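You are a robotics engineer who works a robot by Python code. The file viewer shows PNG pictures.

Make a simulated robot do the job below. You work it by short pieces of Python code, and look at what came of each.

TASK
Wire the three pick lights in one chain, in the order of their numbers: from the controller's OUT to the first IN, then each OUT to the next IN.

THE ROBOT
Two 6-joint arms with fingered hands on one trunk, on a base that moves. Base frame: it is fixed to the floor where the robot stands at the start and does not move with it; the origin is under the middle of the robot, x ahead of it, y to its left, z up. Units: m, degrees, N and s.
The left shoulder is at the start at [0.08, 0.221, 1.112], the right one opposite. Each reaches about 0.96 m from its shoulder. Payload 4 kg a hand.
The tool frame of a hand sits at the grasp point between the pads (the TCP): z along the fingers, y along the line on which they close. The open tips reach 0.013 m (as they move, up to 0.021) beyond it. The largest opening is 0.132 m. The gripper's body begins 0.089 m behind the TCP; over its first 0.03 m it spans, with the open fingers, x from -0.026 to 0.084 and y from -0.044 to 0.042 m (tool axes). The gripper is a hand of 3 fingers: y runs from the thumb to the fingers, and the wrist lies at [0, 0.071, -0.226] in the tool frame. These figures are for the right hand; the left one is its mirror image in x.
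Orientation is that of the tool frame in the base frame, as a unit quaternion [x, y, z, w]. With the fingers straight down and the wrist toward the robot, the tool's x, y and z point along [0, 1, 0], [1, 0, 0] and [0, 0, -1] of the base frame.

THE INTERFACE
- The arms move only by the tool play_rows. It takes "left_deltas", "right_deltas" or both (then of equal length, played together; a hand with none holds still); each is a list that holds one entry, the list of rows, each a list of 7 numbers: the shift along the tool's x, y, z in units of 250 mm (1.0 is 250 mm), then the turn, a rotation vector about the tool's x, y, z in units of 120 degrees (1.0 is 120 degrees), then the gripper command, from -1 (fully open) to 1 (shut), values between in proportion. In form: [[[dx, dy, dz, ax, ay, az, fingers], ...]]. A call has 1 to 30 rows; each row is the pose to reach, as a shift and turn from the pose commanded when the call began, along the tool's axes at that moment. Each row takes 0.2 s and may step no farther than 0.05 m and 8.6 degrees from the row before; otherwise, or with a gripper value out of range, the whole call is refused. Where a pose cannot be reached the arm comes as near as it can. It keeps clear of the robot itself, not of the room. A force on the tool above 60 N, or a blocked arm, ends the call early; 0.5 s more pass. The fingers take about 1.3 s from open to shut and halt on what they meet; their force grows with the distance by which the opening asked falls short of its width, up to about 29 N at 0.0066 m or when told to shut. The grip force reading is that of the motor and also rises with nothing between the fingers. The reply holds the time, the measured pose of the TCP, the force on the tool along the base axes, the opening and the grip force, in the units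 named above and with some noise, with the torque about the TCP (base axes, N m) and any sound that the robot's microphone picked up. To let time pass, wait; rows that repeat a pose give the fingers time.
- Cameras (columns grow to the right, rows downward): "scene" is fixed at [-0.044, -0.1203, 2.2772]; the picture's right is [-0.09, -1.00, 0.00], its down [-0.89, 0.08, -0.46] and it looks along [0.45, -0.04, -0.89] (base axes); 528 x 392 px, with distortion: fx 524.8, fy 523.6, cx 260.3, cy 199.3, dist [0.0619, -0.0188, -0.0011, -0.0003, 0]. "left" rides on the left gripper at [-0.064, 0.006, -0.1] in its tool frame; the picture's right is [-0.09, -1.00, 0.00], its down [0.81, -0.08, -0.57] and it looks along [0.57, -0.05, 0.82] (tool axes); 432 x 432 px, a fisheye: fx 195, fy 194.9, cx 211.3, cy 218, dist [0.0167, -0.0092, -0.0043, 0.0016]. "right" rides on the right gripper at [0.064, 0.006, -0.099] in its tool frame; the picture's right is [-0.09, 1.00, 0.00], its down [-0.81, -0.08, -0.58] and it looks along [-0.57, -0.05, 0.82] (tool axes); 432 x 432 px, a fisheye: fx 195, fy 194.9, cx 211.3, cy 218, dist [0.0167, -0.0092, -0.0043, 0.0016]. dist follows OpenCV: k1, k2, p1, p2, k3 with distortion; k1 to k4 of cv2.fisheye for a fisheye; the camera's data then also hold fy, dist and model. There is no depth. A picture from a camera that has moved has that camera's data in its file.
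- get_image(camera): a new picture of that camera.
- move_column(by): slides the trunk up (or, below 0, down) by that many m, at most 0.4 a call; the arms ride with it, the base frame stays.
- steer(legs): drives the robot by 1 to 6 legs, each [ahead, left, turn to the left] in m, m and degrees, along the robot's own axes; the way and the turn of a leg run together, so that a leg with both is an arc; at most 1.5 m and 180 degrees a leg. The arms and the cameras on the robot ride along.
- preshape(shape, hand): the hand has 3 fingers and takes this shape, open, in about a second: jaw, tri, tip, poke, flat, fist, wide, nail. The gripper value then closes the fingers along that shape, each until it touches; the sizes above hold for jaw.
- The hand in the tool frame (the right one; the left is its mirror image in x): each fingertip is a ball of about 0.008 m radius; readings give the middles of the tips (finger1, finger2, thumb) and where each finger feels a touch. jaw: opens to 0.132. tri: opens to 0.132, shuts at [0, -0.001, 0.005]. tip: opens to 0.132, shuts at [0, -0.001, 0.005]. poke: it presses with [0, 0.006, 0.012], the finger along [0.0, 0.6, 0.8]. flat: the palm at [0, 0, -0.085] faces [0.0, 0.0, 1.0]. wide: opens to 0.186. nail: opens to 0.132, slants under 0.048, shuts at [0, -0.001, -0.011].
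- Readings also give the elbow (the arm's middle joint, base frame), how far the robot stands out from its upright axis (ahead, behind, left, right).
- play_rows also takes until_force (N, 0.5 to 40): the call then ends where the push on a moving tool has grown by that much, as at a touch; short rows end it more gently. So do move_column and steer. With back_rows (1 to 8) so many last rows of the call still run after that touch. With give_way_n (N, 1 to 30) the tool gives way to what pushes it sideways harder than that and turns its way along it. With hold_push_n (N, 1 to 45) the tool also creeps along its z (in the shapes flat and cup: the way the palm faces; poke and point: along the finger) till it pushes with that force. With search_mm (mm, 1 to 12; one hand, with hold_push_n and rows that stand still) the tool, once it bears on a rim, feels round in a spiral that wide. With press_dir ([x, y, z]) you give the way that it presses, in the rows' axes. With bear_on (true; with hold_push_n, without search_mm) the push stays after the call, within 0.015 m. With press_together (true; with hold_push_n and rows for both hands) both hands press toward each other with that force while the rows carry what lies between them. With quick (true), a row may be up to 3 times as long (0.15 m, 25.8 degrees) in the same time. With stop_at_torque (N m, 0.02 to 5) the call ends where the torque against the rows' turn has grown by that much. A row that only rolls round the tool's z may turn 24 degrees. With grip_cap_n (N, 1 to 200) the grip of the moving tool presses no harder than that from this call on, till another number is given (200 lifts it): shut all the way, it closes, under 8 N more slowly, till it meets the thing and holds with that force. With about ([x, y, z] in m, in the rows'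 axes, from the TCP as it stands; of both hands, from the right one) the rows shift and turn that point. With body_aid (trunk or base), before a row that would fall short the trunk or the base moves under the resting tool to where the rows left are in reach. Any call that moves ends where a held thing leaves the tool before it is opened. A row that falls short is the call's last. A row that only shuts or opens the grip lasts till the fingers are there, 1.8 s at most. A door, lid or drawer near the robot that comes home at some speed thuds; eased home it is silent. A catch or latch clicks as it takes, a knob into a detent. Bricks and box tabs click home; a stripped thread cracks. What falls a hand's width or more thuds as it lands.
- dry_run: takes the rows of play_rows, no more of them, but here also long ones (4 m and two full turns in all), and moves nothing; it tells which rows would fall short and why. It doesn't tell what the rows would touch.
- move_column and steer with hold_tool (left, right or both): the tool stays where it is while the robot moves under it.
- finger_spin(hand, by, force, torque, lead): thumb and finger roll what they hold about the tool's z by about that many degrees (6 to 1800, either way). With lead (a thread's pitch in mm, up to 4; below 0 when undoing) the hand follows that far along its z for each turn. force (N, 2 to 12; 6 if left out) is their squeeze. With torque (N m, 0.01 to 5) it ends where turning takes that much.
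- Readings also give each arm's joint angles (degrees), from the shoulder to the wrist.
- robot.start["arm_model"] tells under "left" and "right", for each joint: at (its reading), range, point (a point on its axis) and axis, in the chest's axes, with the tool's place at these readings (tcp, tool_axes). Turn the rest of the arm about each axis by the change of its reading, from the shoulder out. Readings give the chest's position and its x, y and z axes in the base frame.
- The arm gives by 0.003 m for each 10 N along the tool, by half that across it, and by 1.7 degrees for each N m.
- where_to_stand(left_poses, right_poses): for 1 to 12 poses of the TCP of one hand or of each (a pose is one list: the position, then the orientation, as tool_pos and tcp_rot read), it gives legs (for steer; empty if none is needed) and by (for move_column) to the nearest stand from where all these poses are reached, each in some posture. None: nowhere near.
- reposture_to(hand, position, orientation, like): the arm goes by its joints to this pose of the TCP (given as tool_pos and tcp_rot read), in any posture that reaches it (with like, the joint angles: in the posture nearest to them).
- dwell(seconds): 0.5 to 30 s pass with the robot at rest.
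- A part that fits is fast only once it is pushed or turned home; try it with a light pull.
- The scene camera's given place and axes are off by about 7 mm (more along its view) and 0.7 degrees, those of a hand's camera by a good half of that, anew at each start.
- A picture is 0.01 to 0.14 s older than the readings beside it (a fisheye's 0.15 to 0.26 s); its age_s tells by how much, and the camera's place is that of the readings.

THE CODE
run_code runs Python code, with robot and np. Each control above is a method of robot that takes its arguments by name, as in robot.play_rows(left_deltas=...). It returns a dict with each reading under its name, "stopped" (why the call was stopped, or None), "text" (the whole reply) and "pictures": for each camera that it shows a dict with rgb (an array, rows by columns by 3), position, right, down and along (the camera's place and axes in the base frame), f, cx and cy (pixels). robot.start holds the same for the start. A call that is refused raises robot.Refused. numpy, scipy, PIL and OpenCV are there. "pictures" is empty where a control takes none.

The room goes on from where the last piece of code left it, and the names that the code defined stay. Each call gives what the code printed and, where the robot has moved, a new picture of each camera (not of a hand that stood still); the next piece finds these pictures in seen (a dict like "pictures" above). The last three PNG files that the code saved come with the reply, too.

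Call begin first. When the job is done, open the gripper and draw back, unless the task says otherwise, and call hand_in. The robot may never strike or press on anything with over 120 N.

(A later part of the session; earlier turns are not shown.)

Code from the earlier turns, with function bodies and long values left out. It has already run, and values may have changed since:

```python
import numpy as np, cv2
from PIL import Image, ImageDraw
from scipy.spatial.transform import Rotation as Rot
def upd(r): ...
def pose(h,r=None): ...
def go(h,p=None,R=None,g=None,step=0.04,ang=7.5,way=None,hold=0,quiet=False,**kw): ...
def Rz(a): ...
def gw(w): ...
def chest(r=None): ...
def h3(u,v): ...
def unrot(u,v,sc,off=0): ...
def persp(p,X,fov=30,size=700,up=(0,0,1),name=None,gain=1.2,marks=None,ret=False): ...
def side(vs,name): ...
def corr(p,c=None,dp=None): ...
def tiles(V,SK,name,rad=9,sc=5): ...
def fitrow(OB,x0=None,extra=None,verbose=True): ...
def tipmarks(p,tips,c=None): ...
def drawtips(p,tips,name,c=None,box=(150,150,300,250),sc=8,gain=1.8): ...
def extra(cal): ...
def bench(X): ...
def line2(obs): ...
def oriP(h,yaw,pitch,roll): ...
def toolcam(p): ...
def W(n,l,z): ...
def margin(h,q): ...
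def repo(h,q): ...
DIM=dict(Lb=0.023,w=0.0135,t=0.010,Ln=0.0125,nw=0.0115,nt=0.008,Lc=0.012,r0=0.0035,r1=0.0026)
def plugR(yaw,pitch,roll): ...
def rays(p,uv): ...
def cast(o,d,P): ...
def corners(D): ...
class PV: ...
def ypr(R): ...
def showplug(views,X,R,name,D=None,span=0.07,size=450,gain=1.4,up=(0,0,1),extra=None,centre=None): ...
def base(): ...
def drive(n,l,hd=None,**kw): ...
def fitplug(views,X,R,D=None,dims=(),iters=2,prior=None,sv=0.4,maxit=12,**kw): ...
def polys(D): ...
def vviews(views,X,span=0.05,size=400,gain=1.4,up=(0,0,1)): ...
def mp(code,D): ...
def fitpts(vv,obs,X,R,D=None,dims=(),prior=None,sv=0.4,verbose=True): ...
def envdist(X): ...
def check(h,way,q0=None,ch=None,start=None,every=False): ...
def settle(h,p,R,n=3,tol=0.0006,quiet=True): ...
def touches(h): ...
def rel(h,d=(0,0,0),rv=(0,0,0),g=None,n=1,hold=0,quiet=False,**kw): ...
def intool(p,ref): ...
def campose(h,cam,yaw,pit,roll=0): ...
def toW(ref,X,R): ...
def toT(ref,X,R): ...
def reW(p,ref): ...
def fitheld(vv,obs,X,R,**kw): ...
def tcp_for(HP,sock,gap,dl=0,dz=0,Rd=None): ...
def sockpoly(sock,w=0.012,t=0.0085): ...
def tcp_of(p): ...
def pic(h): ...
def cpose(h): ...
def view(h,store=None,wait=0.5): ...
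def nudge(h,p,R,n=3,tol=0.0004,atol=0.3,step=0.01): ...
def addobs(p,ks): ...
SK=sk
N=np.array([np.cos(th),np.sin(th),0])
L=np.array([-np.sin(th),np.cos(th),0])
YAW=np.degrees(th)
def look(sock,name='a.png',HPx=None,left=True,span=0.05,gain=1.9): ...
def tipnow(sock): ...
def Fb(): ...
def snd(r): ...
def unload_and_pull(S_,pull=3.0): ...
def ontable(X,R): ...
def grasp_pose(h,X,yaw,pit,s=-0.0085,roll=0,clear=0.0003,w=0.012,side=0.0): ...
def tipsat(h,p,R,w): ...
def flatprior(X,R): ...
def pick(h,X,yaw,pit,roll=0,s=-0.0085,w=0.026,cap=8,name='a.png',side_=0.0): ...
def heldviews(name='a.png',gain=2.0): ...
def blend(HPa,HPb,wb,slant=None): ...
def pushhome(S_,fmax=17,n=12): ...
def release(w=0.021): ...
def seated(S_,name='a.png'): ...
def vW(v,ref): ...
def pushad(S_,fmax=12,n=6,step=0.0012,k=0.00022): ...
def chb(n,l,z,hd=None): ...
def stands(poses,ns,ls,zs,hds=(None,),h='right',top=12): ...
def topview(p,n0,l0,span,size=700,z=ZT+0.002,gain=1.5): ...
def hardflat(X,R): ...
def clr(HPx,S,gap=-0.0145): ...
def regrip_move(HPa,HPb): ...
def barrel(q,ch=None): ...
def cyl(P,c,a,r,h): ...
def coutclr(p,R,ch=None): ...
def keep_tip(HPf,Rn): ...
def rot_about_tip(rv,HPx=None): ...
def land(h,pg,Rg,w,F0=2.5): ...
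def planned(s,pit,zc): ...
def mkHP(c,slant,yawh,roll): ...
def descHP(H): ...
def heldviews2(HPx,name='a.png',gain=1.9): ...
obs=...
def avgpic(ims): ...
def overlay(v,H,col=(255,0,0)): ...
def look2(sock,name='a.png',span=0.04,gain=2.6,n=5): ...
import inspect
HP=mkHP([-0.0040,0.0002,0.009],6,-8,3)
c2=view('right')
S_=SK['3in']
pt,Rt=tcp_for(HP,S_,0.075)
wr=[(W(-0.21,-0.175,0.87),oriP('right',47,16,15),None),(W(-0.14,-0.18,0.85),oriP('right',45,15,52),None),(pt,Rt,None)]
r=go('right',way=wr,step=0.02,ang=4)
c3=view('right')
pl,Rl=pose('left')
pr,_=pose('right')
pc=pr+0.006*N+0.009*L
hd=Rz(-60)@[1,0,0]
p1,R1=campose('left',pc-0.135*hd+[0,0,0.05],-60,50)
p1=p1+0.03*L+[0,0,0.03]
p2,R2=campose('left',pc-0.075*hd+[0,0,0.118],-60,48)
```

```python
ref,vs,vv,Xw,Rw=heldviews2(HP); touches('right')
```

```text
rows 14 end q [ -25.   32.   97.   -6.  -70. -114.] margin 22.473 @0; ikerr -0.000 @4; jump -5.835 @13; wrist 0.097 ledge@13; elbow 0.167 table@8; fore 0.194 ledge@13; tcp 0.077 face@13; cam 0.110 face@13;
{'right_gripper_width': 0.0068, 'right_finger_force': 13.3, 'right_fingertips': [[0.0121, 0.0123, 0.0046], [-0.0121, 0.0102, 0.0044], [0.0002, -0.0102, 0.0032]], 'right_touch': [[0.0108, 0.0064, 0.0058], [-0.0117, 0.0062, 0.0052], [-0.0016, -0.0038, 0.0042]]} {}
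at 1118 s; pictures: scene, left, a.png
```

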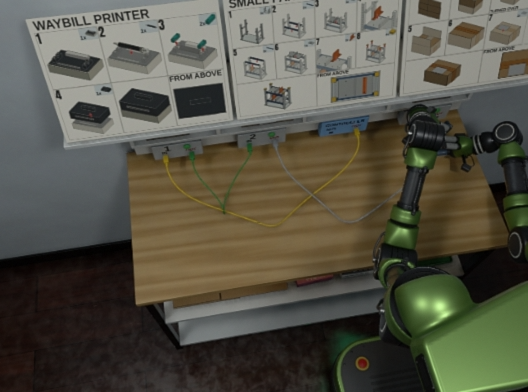

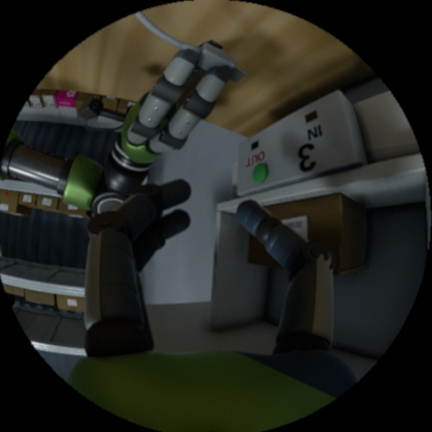

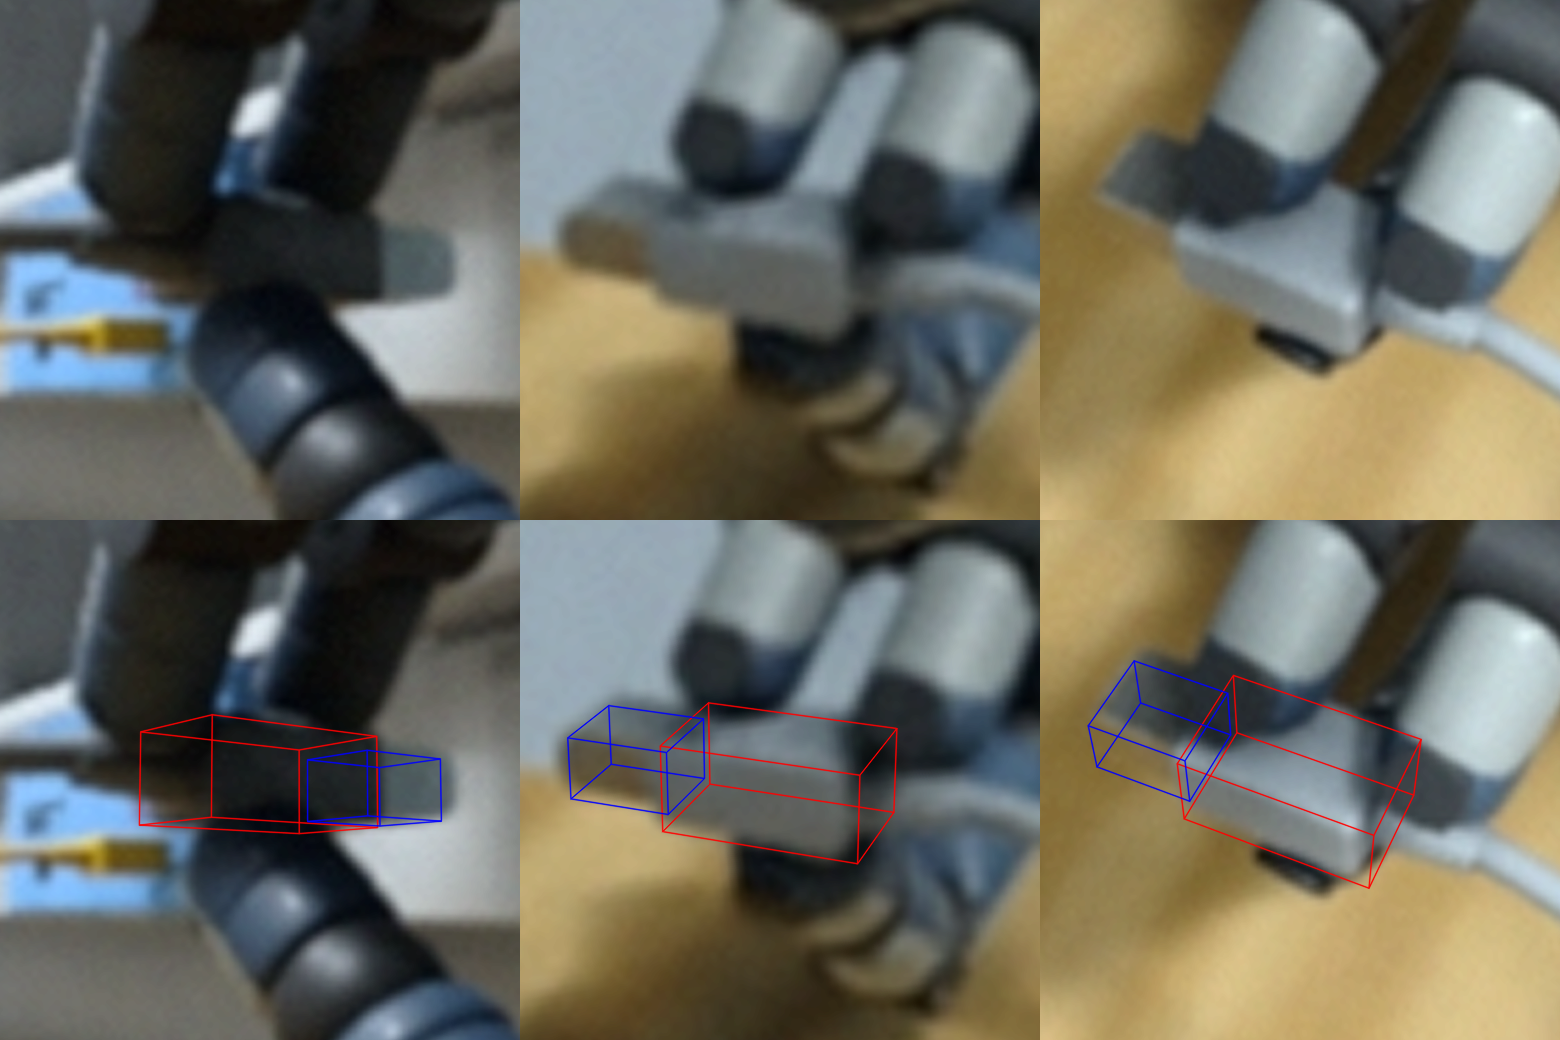

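```python
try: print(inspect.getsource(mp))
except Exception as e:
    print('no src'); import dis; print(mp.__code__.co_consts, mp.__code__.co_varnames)
print(obs if 'obs' in globals() else None)
print(len(vv), vv[0]['rgb'].shape)
```

```text
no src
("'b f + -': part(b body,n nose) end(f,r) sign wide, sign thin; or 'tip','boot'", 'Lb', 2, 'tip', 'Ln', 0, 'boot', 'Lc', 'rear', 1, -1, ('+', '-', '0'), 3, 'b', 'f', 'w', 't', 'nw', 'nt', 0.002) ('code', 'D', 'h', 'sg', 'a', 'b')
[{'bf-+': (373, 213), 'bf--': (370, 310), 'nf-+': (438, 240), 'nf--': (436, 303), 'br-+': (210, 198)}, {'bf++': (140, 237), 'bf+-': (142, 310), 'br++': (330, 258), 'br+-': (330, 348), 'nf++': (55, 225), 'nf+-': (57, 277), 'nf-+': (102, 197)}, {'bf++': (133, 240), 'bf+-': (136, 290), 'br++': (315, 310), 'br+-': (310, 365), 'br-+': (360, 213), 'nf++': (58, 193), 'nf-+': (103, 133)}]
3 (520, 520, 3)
at 1118 s; pictures: none, as the robot has not moved
```

```python
ims=[]
for i,v in enumerate(vv):
    im=v['rgb'].astype(float); g=[1.8,1.3,1.2][i]
    im=np.clip(255*(im*g/255)**0.85,0,255).astype(np.uint8)[100:420,:]
    im=cv2.resize(im,None,fx=2,fy=2,interpolation=cv2.INTER_CUBIC)
    for u in range(0,520,50): cv2.line(im,(2*u,0),(2*u,10),(255,0,0),1); cv2.putText(im,str(u),(2*u+2,22),0,0.45,(255,0,0),1)
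    for w_ in range(100,420,50): cv2.line(im,(0,2*(w_-100)),(10,2*(w_-100)),(255,0,0),1); cv2.putText(im,str(w_),(12,2*(w_-100)+5),0,0.45,(255,0,0),1)
    Image.fromarray(im).save('v%d.png'%i)
```

```text
at 1118 s; pictures: v0.png, v1.png, v2.png
```

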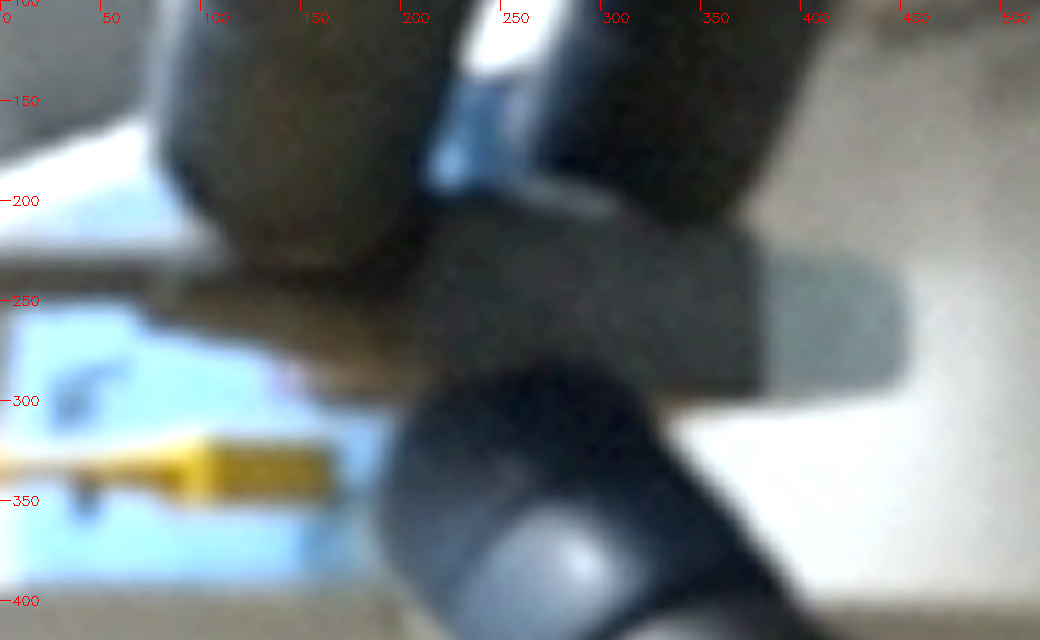

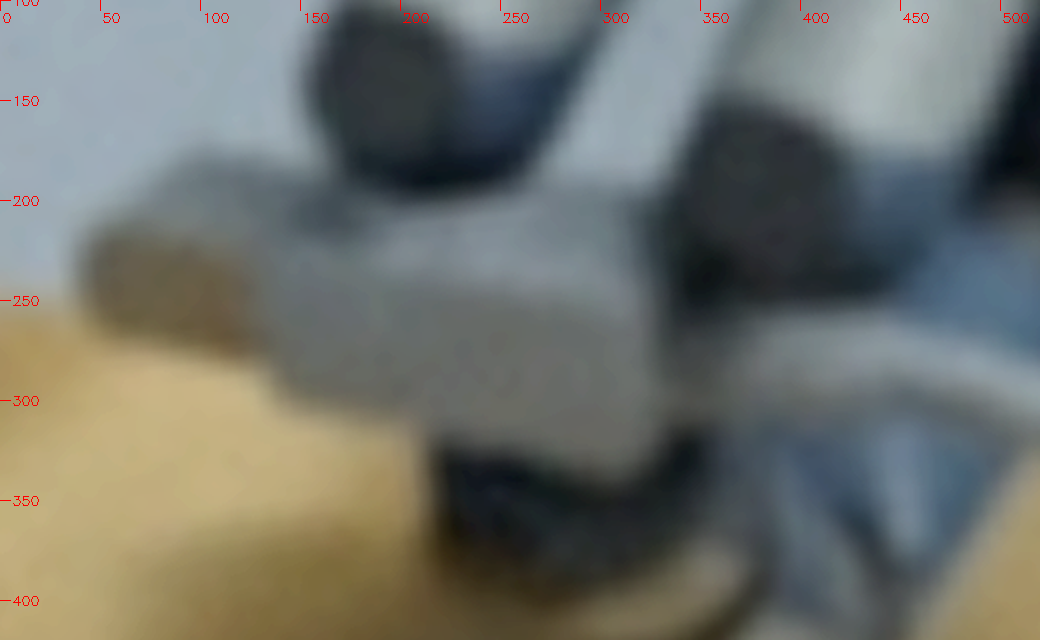

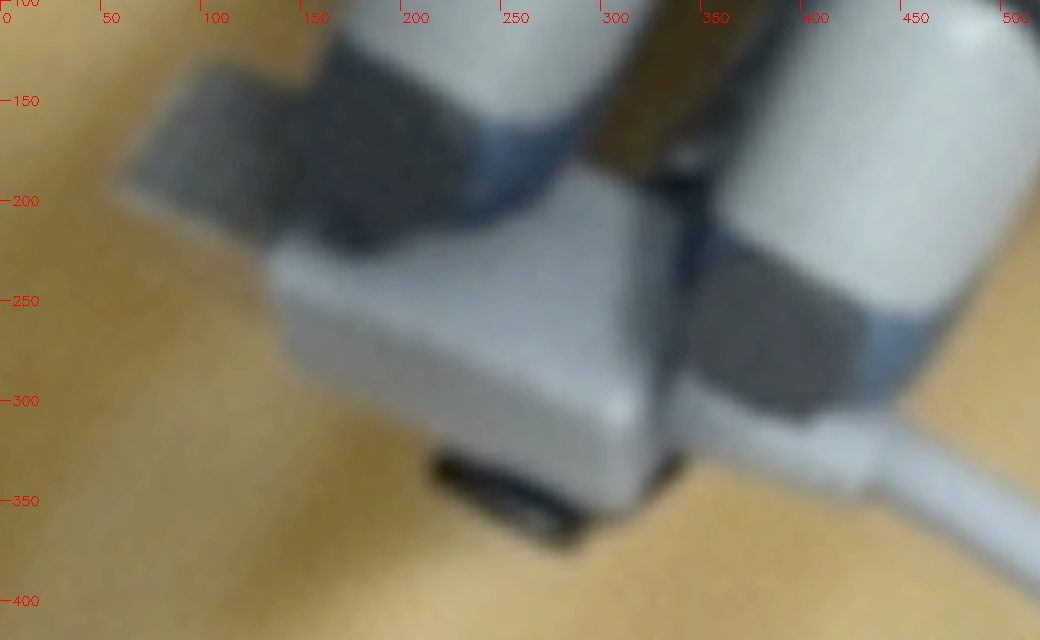

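```python
obs=[{'bf-+':(380,213),'bf--':(382,303),'nf-+':(452,233),'nf--':(452,295),'br-+':(213,197)},
     {'bf++':(130,227),'bf+-':(135,300),'br++':(322,253),'br+-':(320,345),'nf++':(40,215),'nf+-':(43,266),'nf-+':(92,176)},
     {'bf++':(133,235),'bf+-':(142,283),'br++':(315,310),'br+-':(311,360),'nf++':(57,190),'nf-+':(103,128)}]
Xf,Rf=fitheld(vv,obs,Xw,Rw)
HPf=toT(ref,Xf,Rf); print(descHP(HPf), ypr(Rf), '| prior',descHP(HP))
showplug(vs,Xf,Rf,'a.png',span=0.06,size=520,gain=2.0)
```

```text
X [ 0.7993 -0.6798  0.8929] ypr [  2.7   1.1 176.7] {} rms mm 0.58 sd mm [0.5 0.8 0.6] sd deg [1.4 0.5 0.6] dv [-0.2  0.2 -0.7 -0.3 -0.2 -0.5]
own-camera shift mm [0.0091 0.2248]
c [-5.2 -0.2  8.6] slant 3.5 yawh -6.8 roll 7.4 [  2.7   1.1 176.7] | prior c [-4.   0.2  9. ] slant 5.9 yawh -8.0 roll 3.8
at 1118 s; pictures: a.png
```

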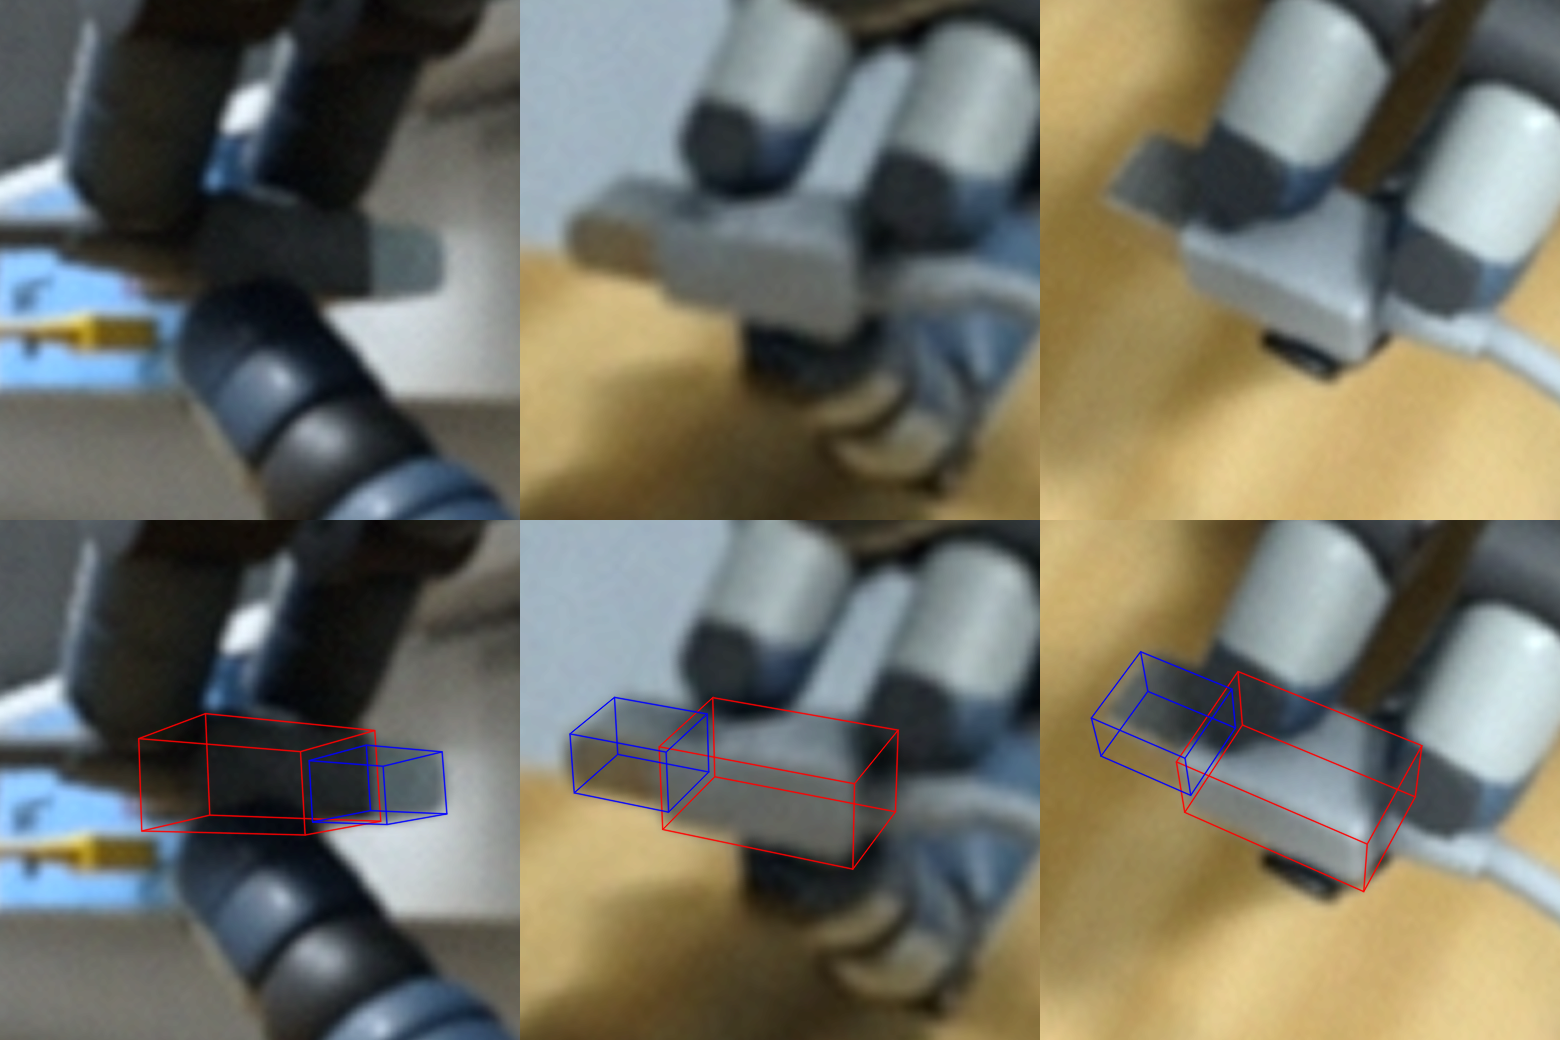

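```python
Rn=mkHP([0,0,0],3.8,-7.2,3.5)[1]
HP=keep_tip(HPf,Rn); print(descHP(HP))
for gap in (0.003,-0.004,-0.0065):
    print(gap,clr(HP,S_,gap))
p,R=tcp_for(HP,S_,-0.0065); check('right',[(p,R,None)])
print('button',bench(SK['3out']+0.01*L+[0,0,0.038]))
HPs=mkHP([-0.0042,-0.0005,0.009],5.8,-8,2.7); print(clr(HPs,S_,-0.006))
```

```text
c [-5.2 -0.1  8.4] slant 3.8 yawh -7.2 roll 4.0
0.003 {'tip': [-13, -186, 907], 'f30': [-15, -221, 923], 'f60': [-18, -252, 931], 'f90': [-18, -281, 929], 'body': [-14, -327, 887], 'wrist': [-57, -417, 947]}
-0.004 {'tip': [-6, -186, 907], 'f30': [-8, -221, 923], 'f60': [-11, -252, 931], 'f90': [-11, -281, 929], 'body': [-7, -327, 887], 'wrist': [-50, -417, 947]}
-0.0065 {'tip': [-4, -186, 907], 'f30': [-6, -221, 923], 'f60': [-8, -252, 931], 'f90': [-9, -281, 929], 'body': [-5, -327, 887], 'wrist': [-47, -417, 947]}
rows 3 end q [   9.   48.   35.   55.  -85. -104.] margin 24.090 @0; ikerr -0.000 @2; jump -16.044 @2; wrist 0.074 face@2; elbow 0.179 table@0; fore 0.156 table@0; tcp 0.023 face@2; cam 0.071 table@0;
button [ 0.     -0.2501  0.9319]
{'tip': [-4, -187, 908], 'f30': [-7, -222, 924], 'f60': [-11, -253, 932], 'f90': [-12, -282, 931], 'body': [-10, -329, 889], 'wrist': [-56, -416, 950]}
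at 1118 s; pictures: none, as the robot has not moved
```

```python
pl,Rl=pose('left'); go('left',pl+[0,0,0.012],Rl,quiet=True)
Rd=plugR(YAW+1.5,0,0)
p,R=tcp_for(HP,S_,0.03,Rd=Rd); go('right',p,R,step=0.012,ang=3,quiet=True)
p,R=tcp_for(HP,S_,0.010,Rd=Rd); r=go('right',p,R,step=0.005,ang=3,hold=1,until_force=4); snd(r)
vs=look2(S_,span=0.05,gain=2.4)
```

```text
right t 1123.1 pos [0.8598, -0.6821, 0.8941] q [-0.055, 0.681, 0.73, 0.03] F [0.2, -0.5, 0.6] T [-0.04, -0.03, 0.02] w 0.0068 gf 12.4 J [9.4, 43.4, 0.0, 43.7, 54.2, -88.4, -101.3] stopped: None
tip - socket [-8.8 -0.4  1.5] ypr [  6.2  -0.  179.8] F [ 0.4 -0.2  0.1]
at 1124 s; pictures: scene, right, left, a.png
```

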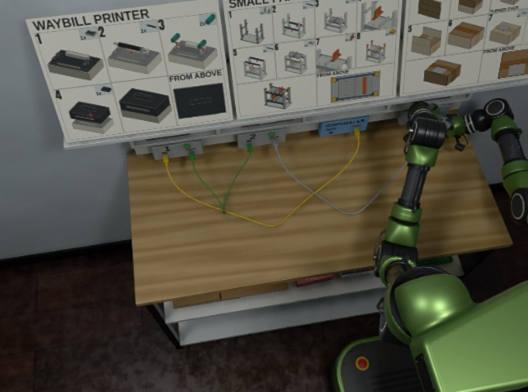

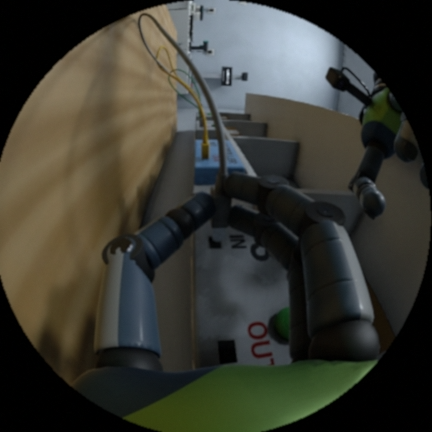

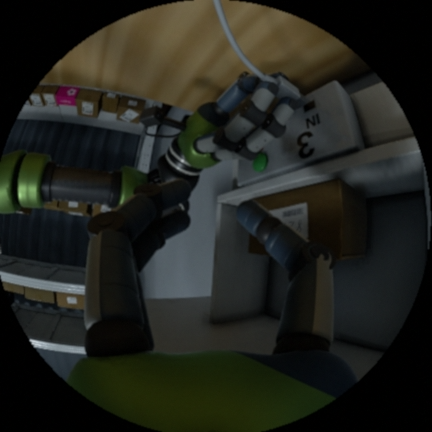

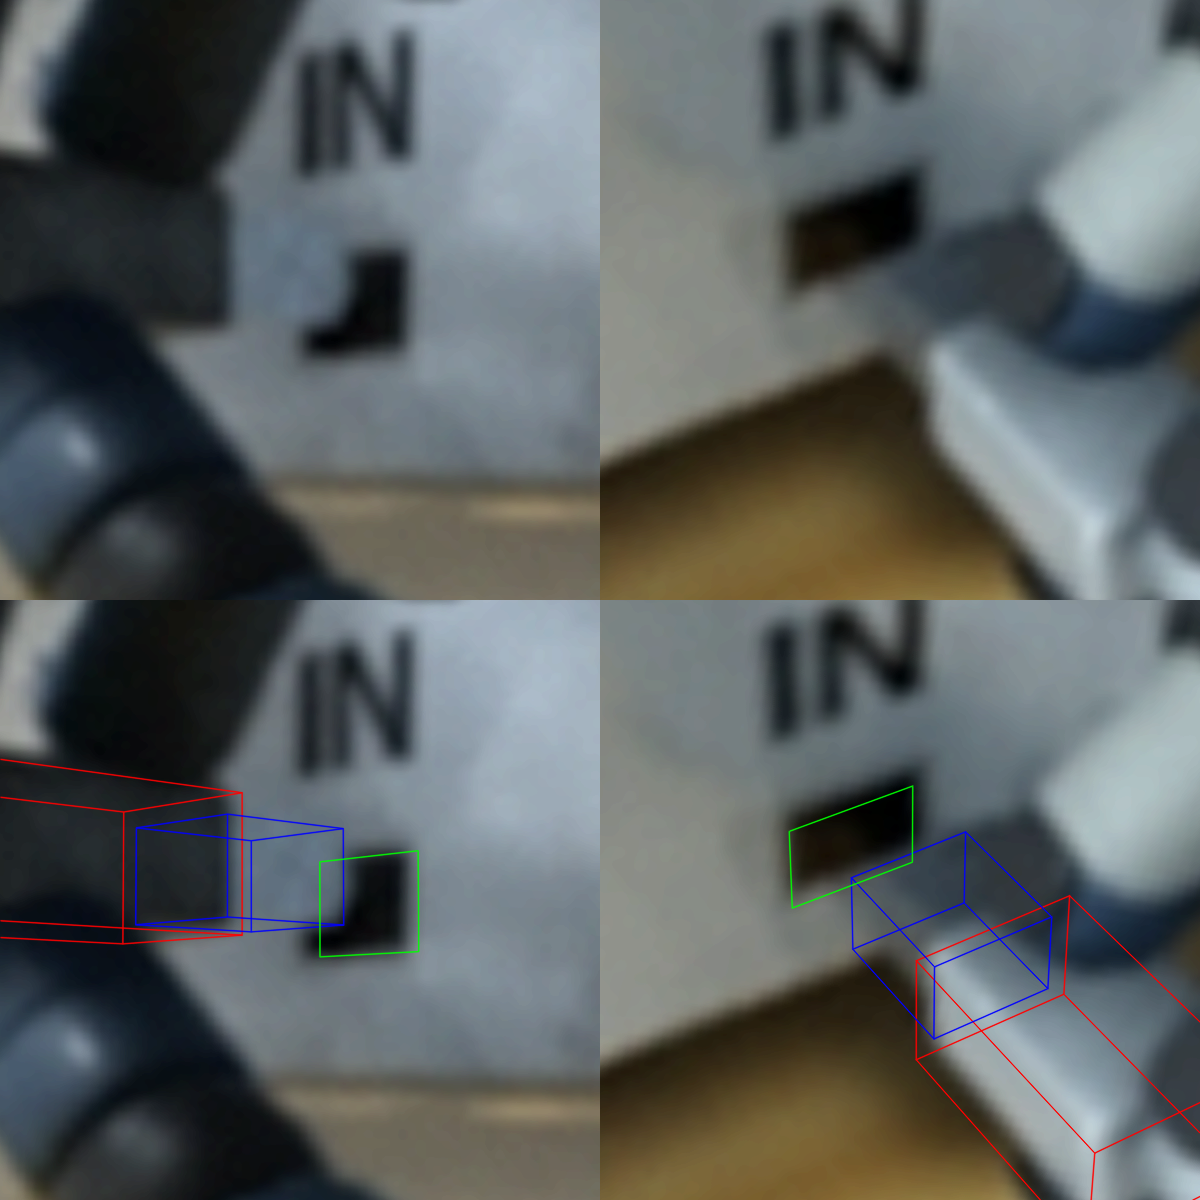

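```python
r=rel('right',0.0058*N+0.0007*L+[0,0,-0.0018],n=3,hold=2,until_force=3); snd(r)
vs=look2(S_,span=0.04,gain=2.6)
```

```text
right t 1124.7 pos [0.866, -0.6819, 0.8929] q [-0.057, 0.68, 0.73, 0.029] F [0.5, -0.6, -0.5] T [0.0, -0.01, 0.02] w 0.0068 gf 12.8 J [9.3, 44.9, 0.0, 40.5, 54.3, -87.4, -102.5] stopped: None
tip - socket [-4.1 -0.7 -0.3] ypr [  6.2   0.  179.9] F [ 0.5 -0.5  0.5]
at 1125 s; pictures: scene, right, a.png
```

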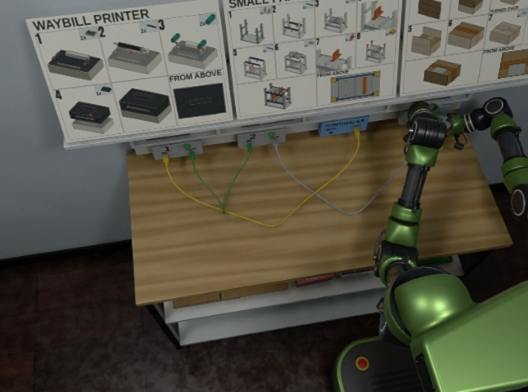

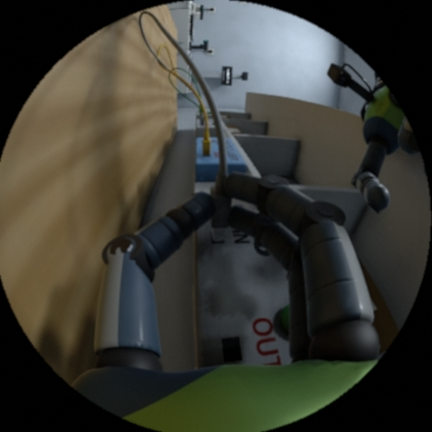

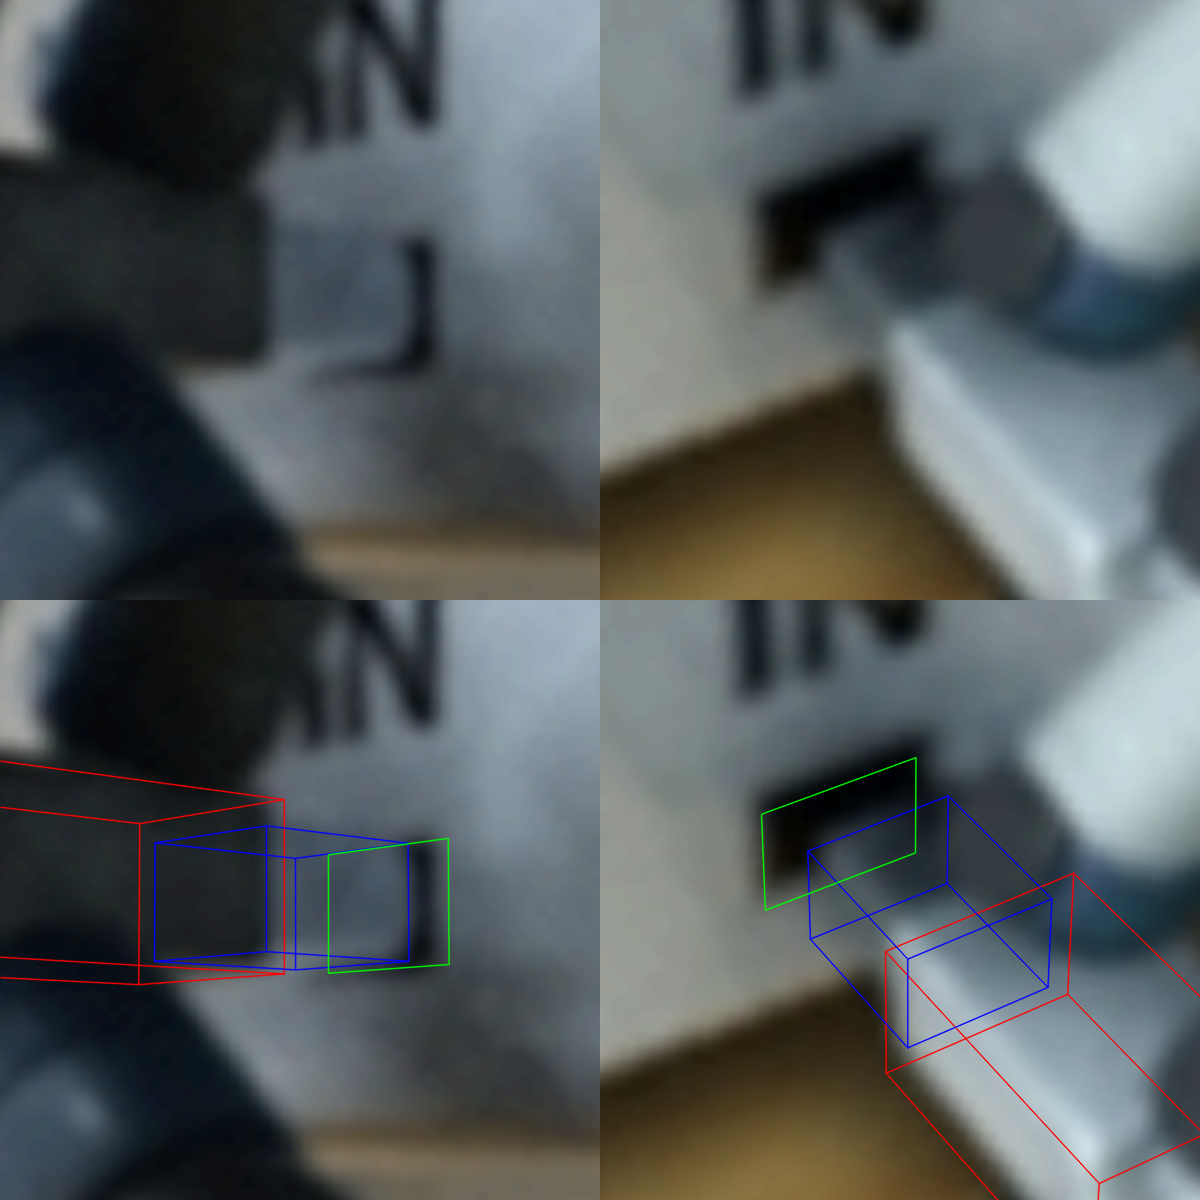

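```python
r=rel('right',0.0025*N+0.0011*L+[0,0,-0.0002],n=2,hold=3,until_force=2.5); snd(r)
vs=look2(S_,span=0.04,gain=2.8)
```

```text
right t 1126.4 pos [0.8681, -0.6798, 0.8937] q [-0.055, 0.681, 0.73, 0.029] F [0.4, -0.1, -0.6] T [-0.02, -0.02, -0.01] w 0.0068 gf 12.9 J [9.2, 45.8, 0.0, 38.9, 54.3, -86.8, -103.0] stopped: None
tip - socket [-0.7 -0.8 -0. ] ypr [  6.2   0.  179.9] F [ 0.4 -0.2 -0.4]
at 1127 s; pictures: scene, a.png
```

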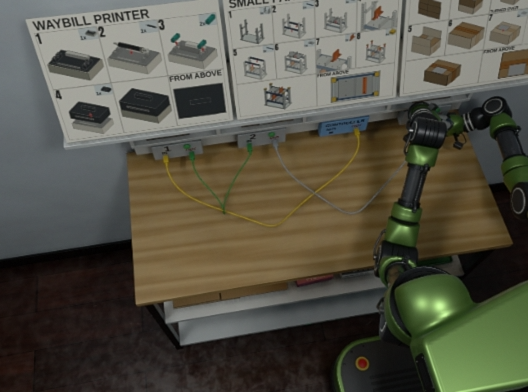

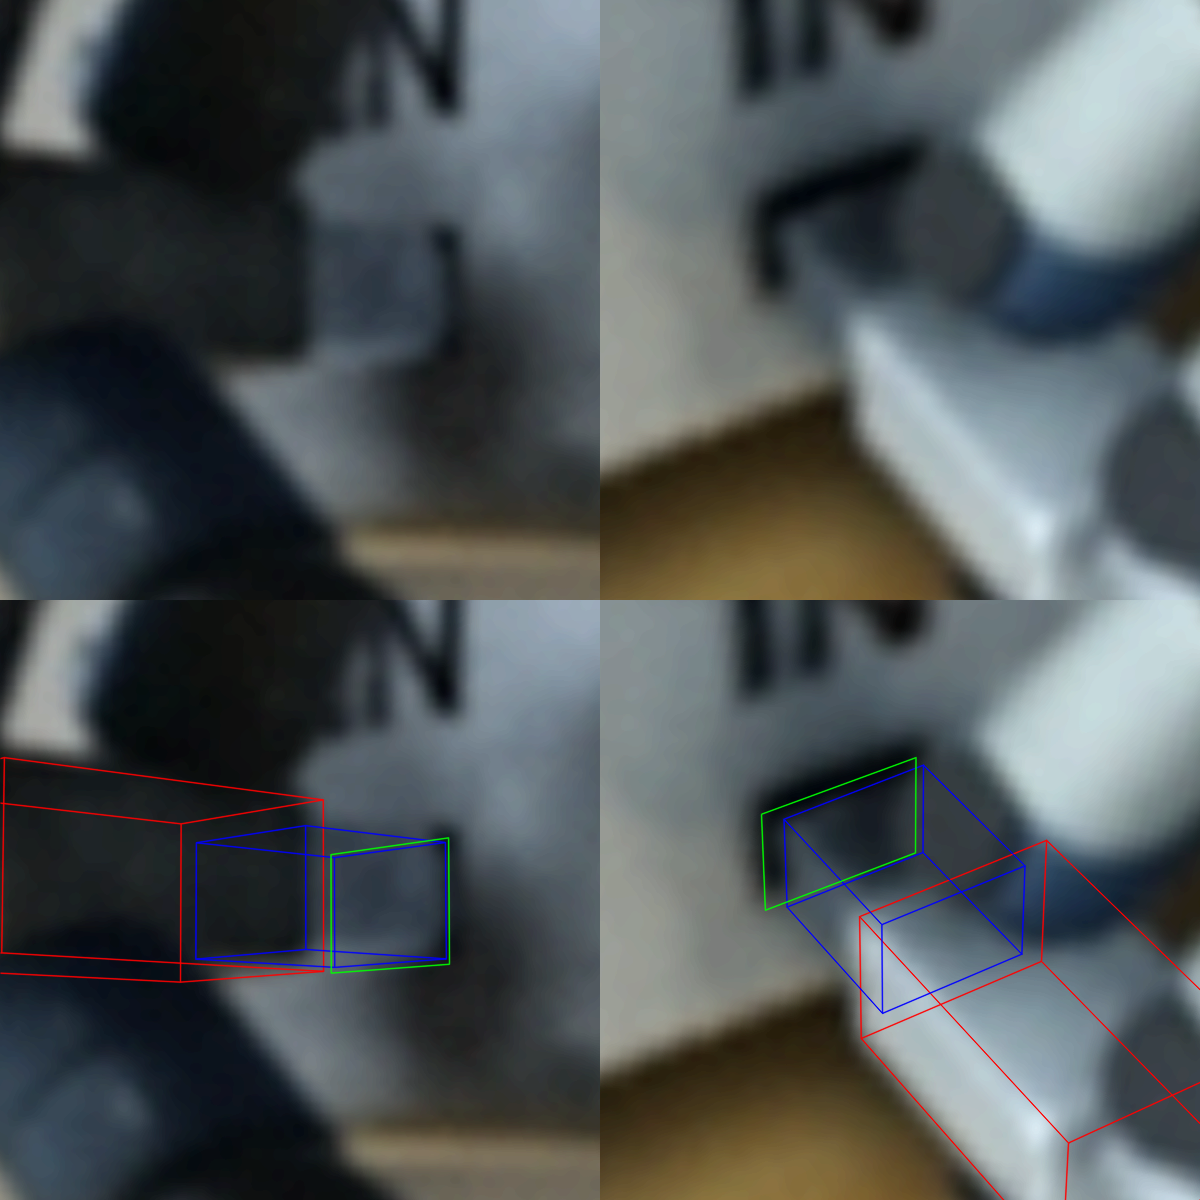

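```python
pushad(S_,fmax=4.5,n=4,step=0.0011); touches('right')
vs=look2(S_,span=0.04,gain=2.8)
```

```text
[ 0.8  0.2 -0.1] [  6.3  -0.  179.9] [-0.  -0.4 -0.4] [-0.02, 0.0, -0.03] 12.8 None
[ 2.1 -0.  -0.5] [  6.3   0.  179.9] [-2.8  1.   0.8] [0.04, -0.05, 0.01] 13.5 None
[ 2.2 -0.2 -0.6] [  6.4   0.  179.9] [-1.8  1.3 -0.1] [0.01, -0.02, 0.03] 12.6 None
[ 3.3  0.7 -1.4] [  6.5   0.1 179.9] [-5.   1.3  1.1] [0.03, -0.01, 0.04] 13.0 None
{'right_gripper_width': 0.0071, 'right_finger_force': 13.0, 'right_fingertips': [[0.0121, 0.0123, 0.0046], [-0.0125, 0.0119, 0.0064], [0.0002, -0.0102, 0.0032]], 'right_touch': [[0.0097, 0.0072, 0.0057], [-0.0113, 0.0071, 0.0041], [-0.0012, -0.0037, 0.0047]]} {}
tip - socket [ 3.3  0.7 -1.4] ypr [  6.5   0.1 179.9] F [-4.9  0.3  1.4]
at 1132 s; pictures: scene, right, a.png
```

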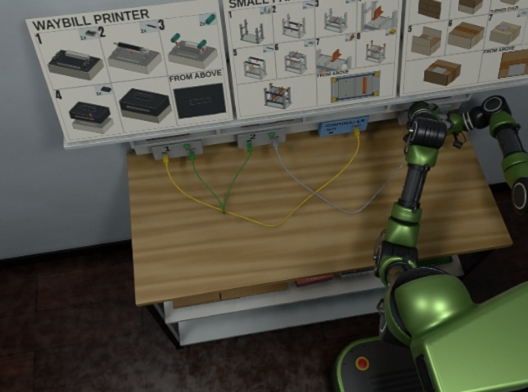

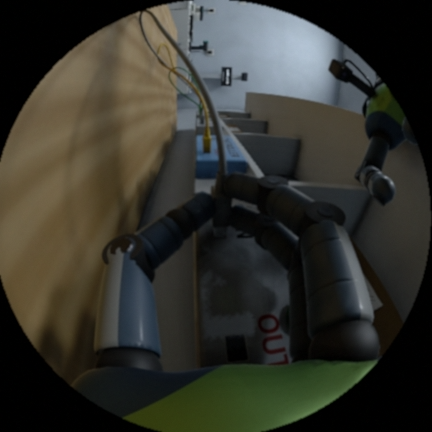

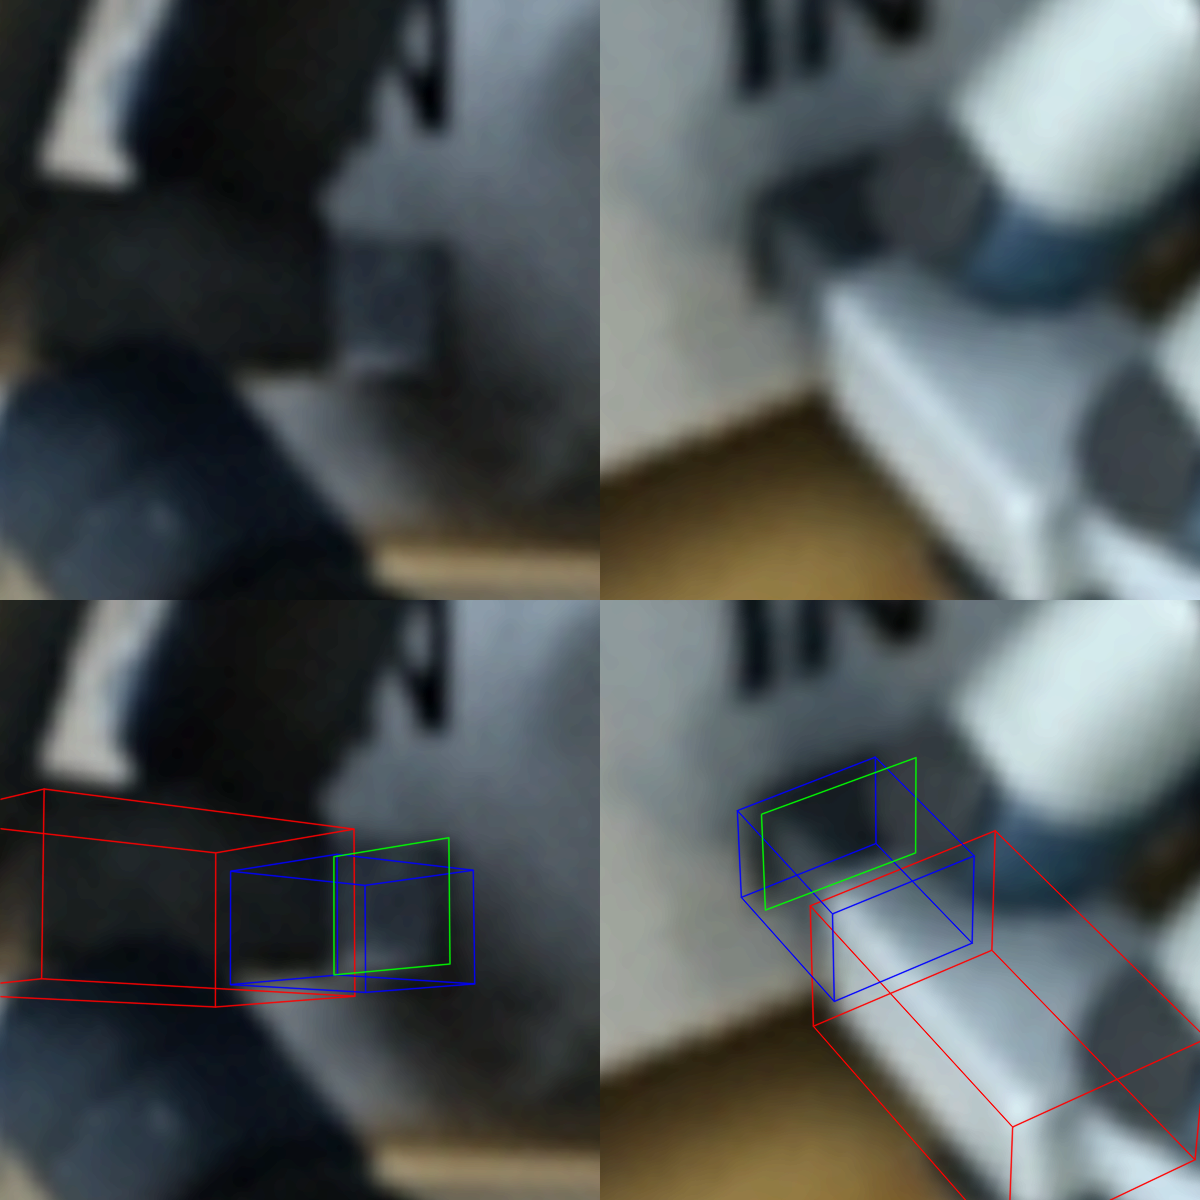

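```python
r=rel('right',0.0003*L+[0,0,0.0004],n=2,hold=4,quiet=True); print(tipnow(S_),Fb(),r['right_ft_torque'])
pushad(S_,fmax=6.5,n=2,step=0.001); touches('right')
vs=look2(S_,span=0.04,gain=2.8)
Bt=SK['3out']+0.01*L+[0,0,0.038]-0.006*N
side(vviews(vs,Bt,0.08,500,gain=2.6),'b.png')
```

```text
(array([ 3.3999,  0.9314, -1.1599]), array([  6.5,   0.1, 179.9])) [-7.3  0.2  0.5] [0.06, -0.01, 0.03]
[ 3.3  1.  -1.1] [  6.5   0.  179.9] [-6.2  0.3 -0.4] [0.05, -0.02, 0.04] 12.4 None
[ 2.7 -0.2 -2.1] [  6.7  -0.  179.9] [-10.   -1.   -0.2] [0.02, -0.05, 0.09] 13.0 None
{'right_gripper_width': 0.0072, 'right_finger_force': 13.0, 'right_fingertips': [[0.0121, 0.0123, 0.0046], [-0.0125, 0.0119, 0.0064], [0.0002, -0.0102, 0.0032]], 'right_touch': [[0.0098, 0.0069, 0.0067], [-0.011, 0.0069, 0.0049], [-0.0008, -0.0046, 0.004]]} {}
tip - socket [ 2.9 -0.5 -1.9] ypr [  6.7  -0.  180. ] F [-8.9 -0.8 -0.2]
at 1137 s; pictures: scene, a.png, b.png
```

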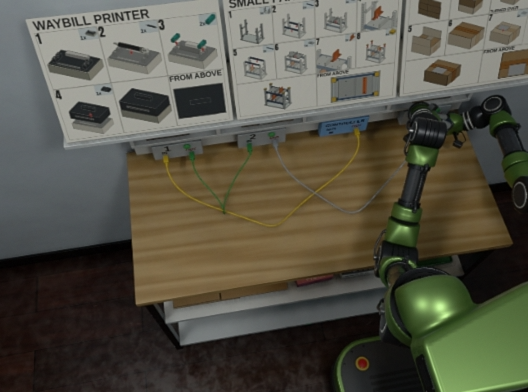

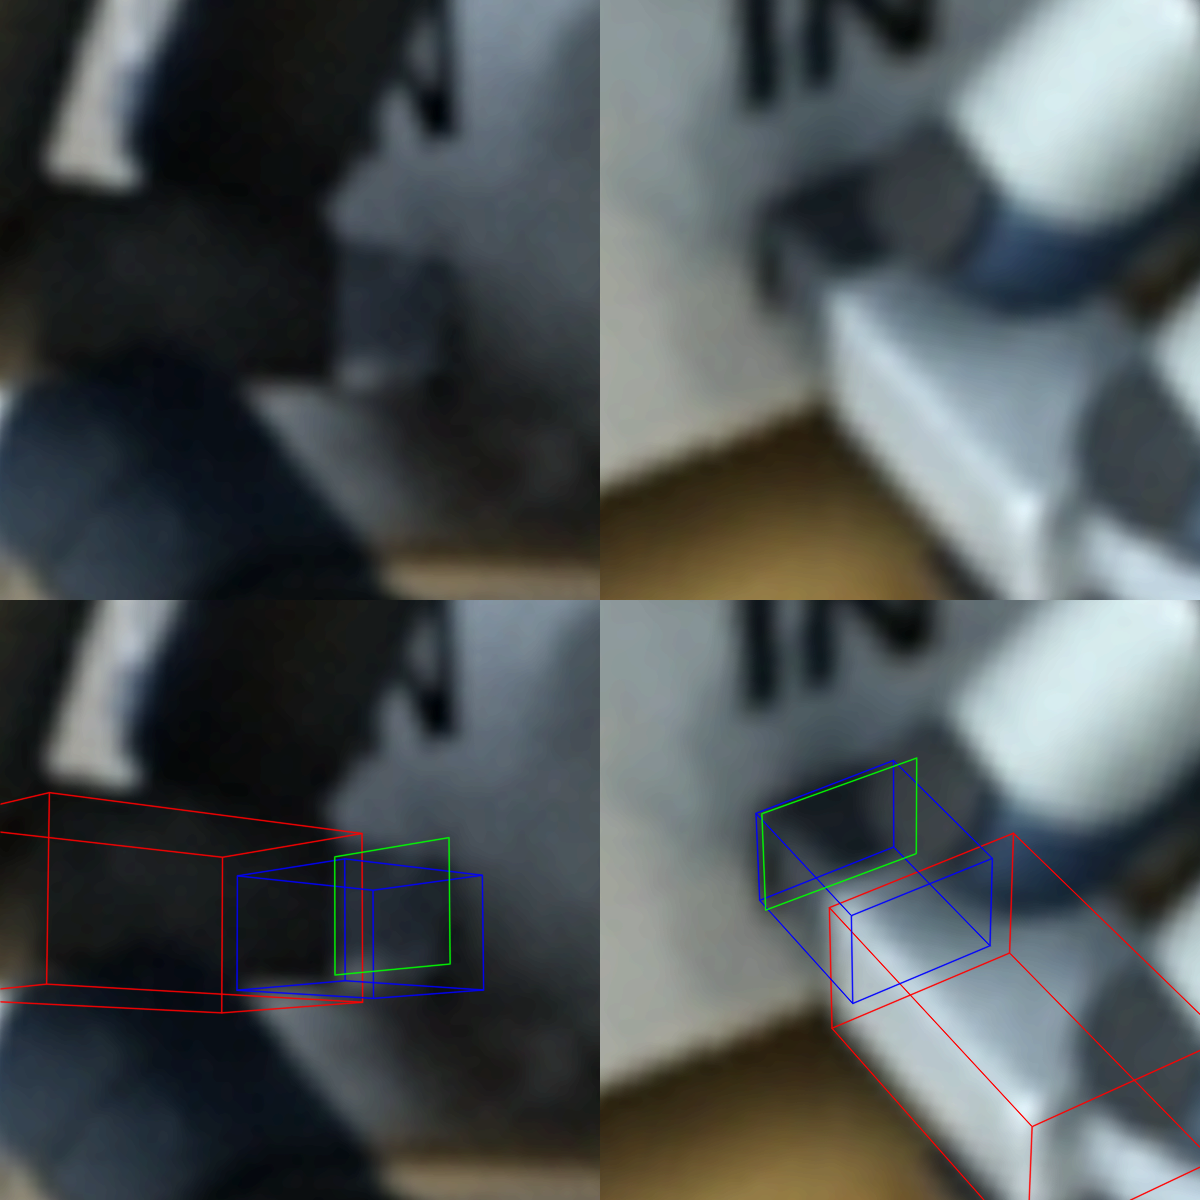

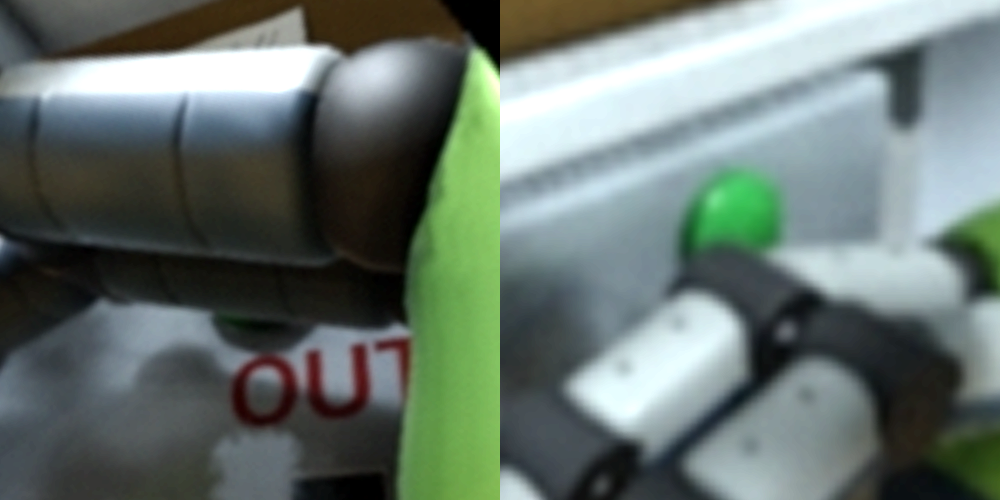

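```python
def meanFT(sec=1.0):
    r=upd(robot.dwell(seconds=sec)); T=np.array(r['right_ft_torque']); return Fb(),np.round([T@N,T@L,T[2]],3)
def turn_nose(rv_nlz,d=(0,0,0),n=3):
    p0,R0=cpose('right'); X,R=toW((p0,R0),*HP); tip=X+R[:,0]*(DIM['Lb']/2+DIM['Ln']-0.002)
    rv=rv_nlz[0]*N+rv_nlz[1]*L+np.array([0,0,rv_nlz[2]]); Q=Rot.from_rotvec(np.radians(rv)).as_matrix()
    dd=(tip+Q@(p0-tip))-p0+d[0]*N+d[1]*L+np.array([0,0,d[2]])
    r=rel('right',dd,rv,n=n,hold=3,quiet=True); snd(r); return r
print(meanFT())
rel('right',-0.0014*N,n=2,hold=3,quiet=True); print(tipnow(S_),meanFT())
turn_nose([2.2,0,0]); print(tipnow(S_),meanFT()); touches('right')
```

```text
(array([-9.7, -0.5, -0.2]), array([0.061, 0.005, 0.07 ]))
(array([ 3.573 ,  0.0159, -1.6356]), array([  6.6,   0.1, 180. ])) (array([-4.8, -0.1,  0.7]), array([ 0.06 , -0.005,  0.06 ]))
(array([4.3374, 1.2289, 0.028 ]), array([ 6.5, -0. ,  2.3])) (array([-3.8, -0.4,  0.4]), array([-0.013, -0.039,  0.03 ]))
{'right_gripper_width': 0.0072, 'right_finger_force': 13.4, 'right_fingertips': [[0.0121, 0.0123, 0.0046], [-0.0125, 0.0119, 0.0064], [0.0002, -0.0102, 0.0032]], 'right_touch': [[0.0098, 0.0077, 0.0056], [-0.0108, 0.0061, 0.0048], [-0.0012, -0.0036, 0.0047]]} {}
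at 1142 s; pictures: scene, right
```

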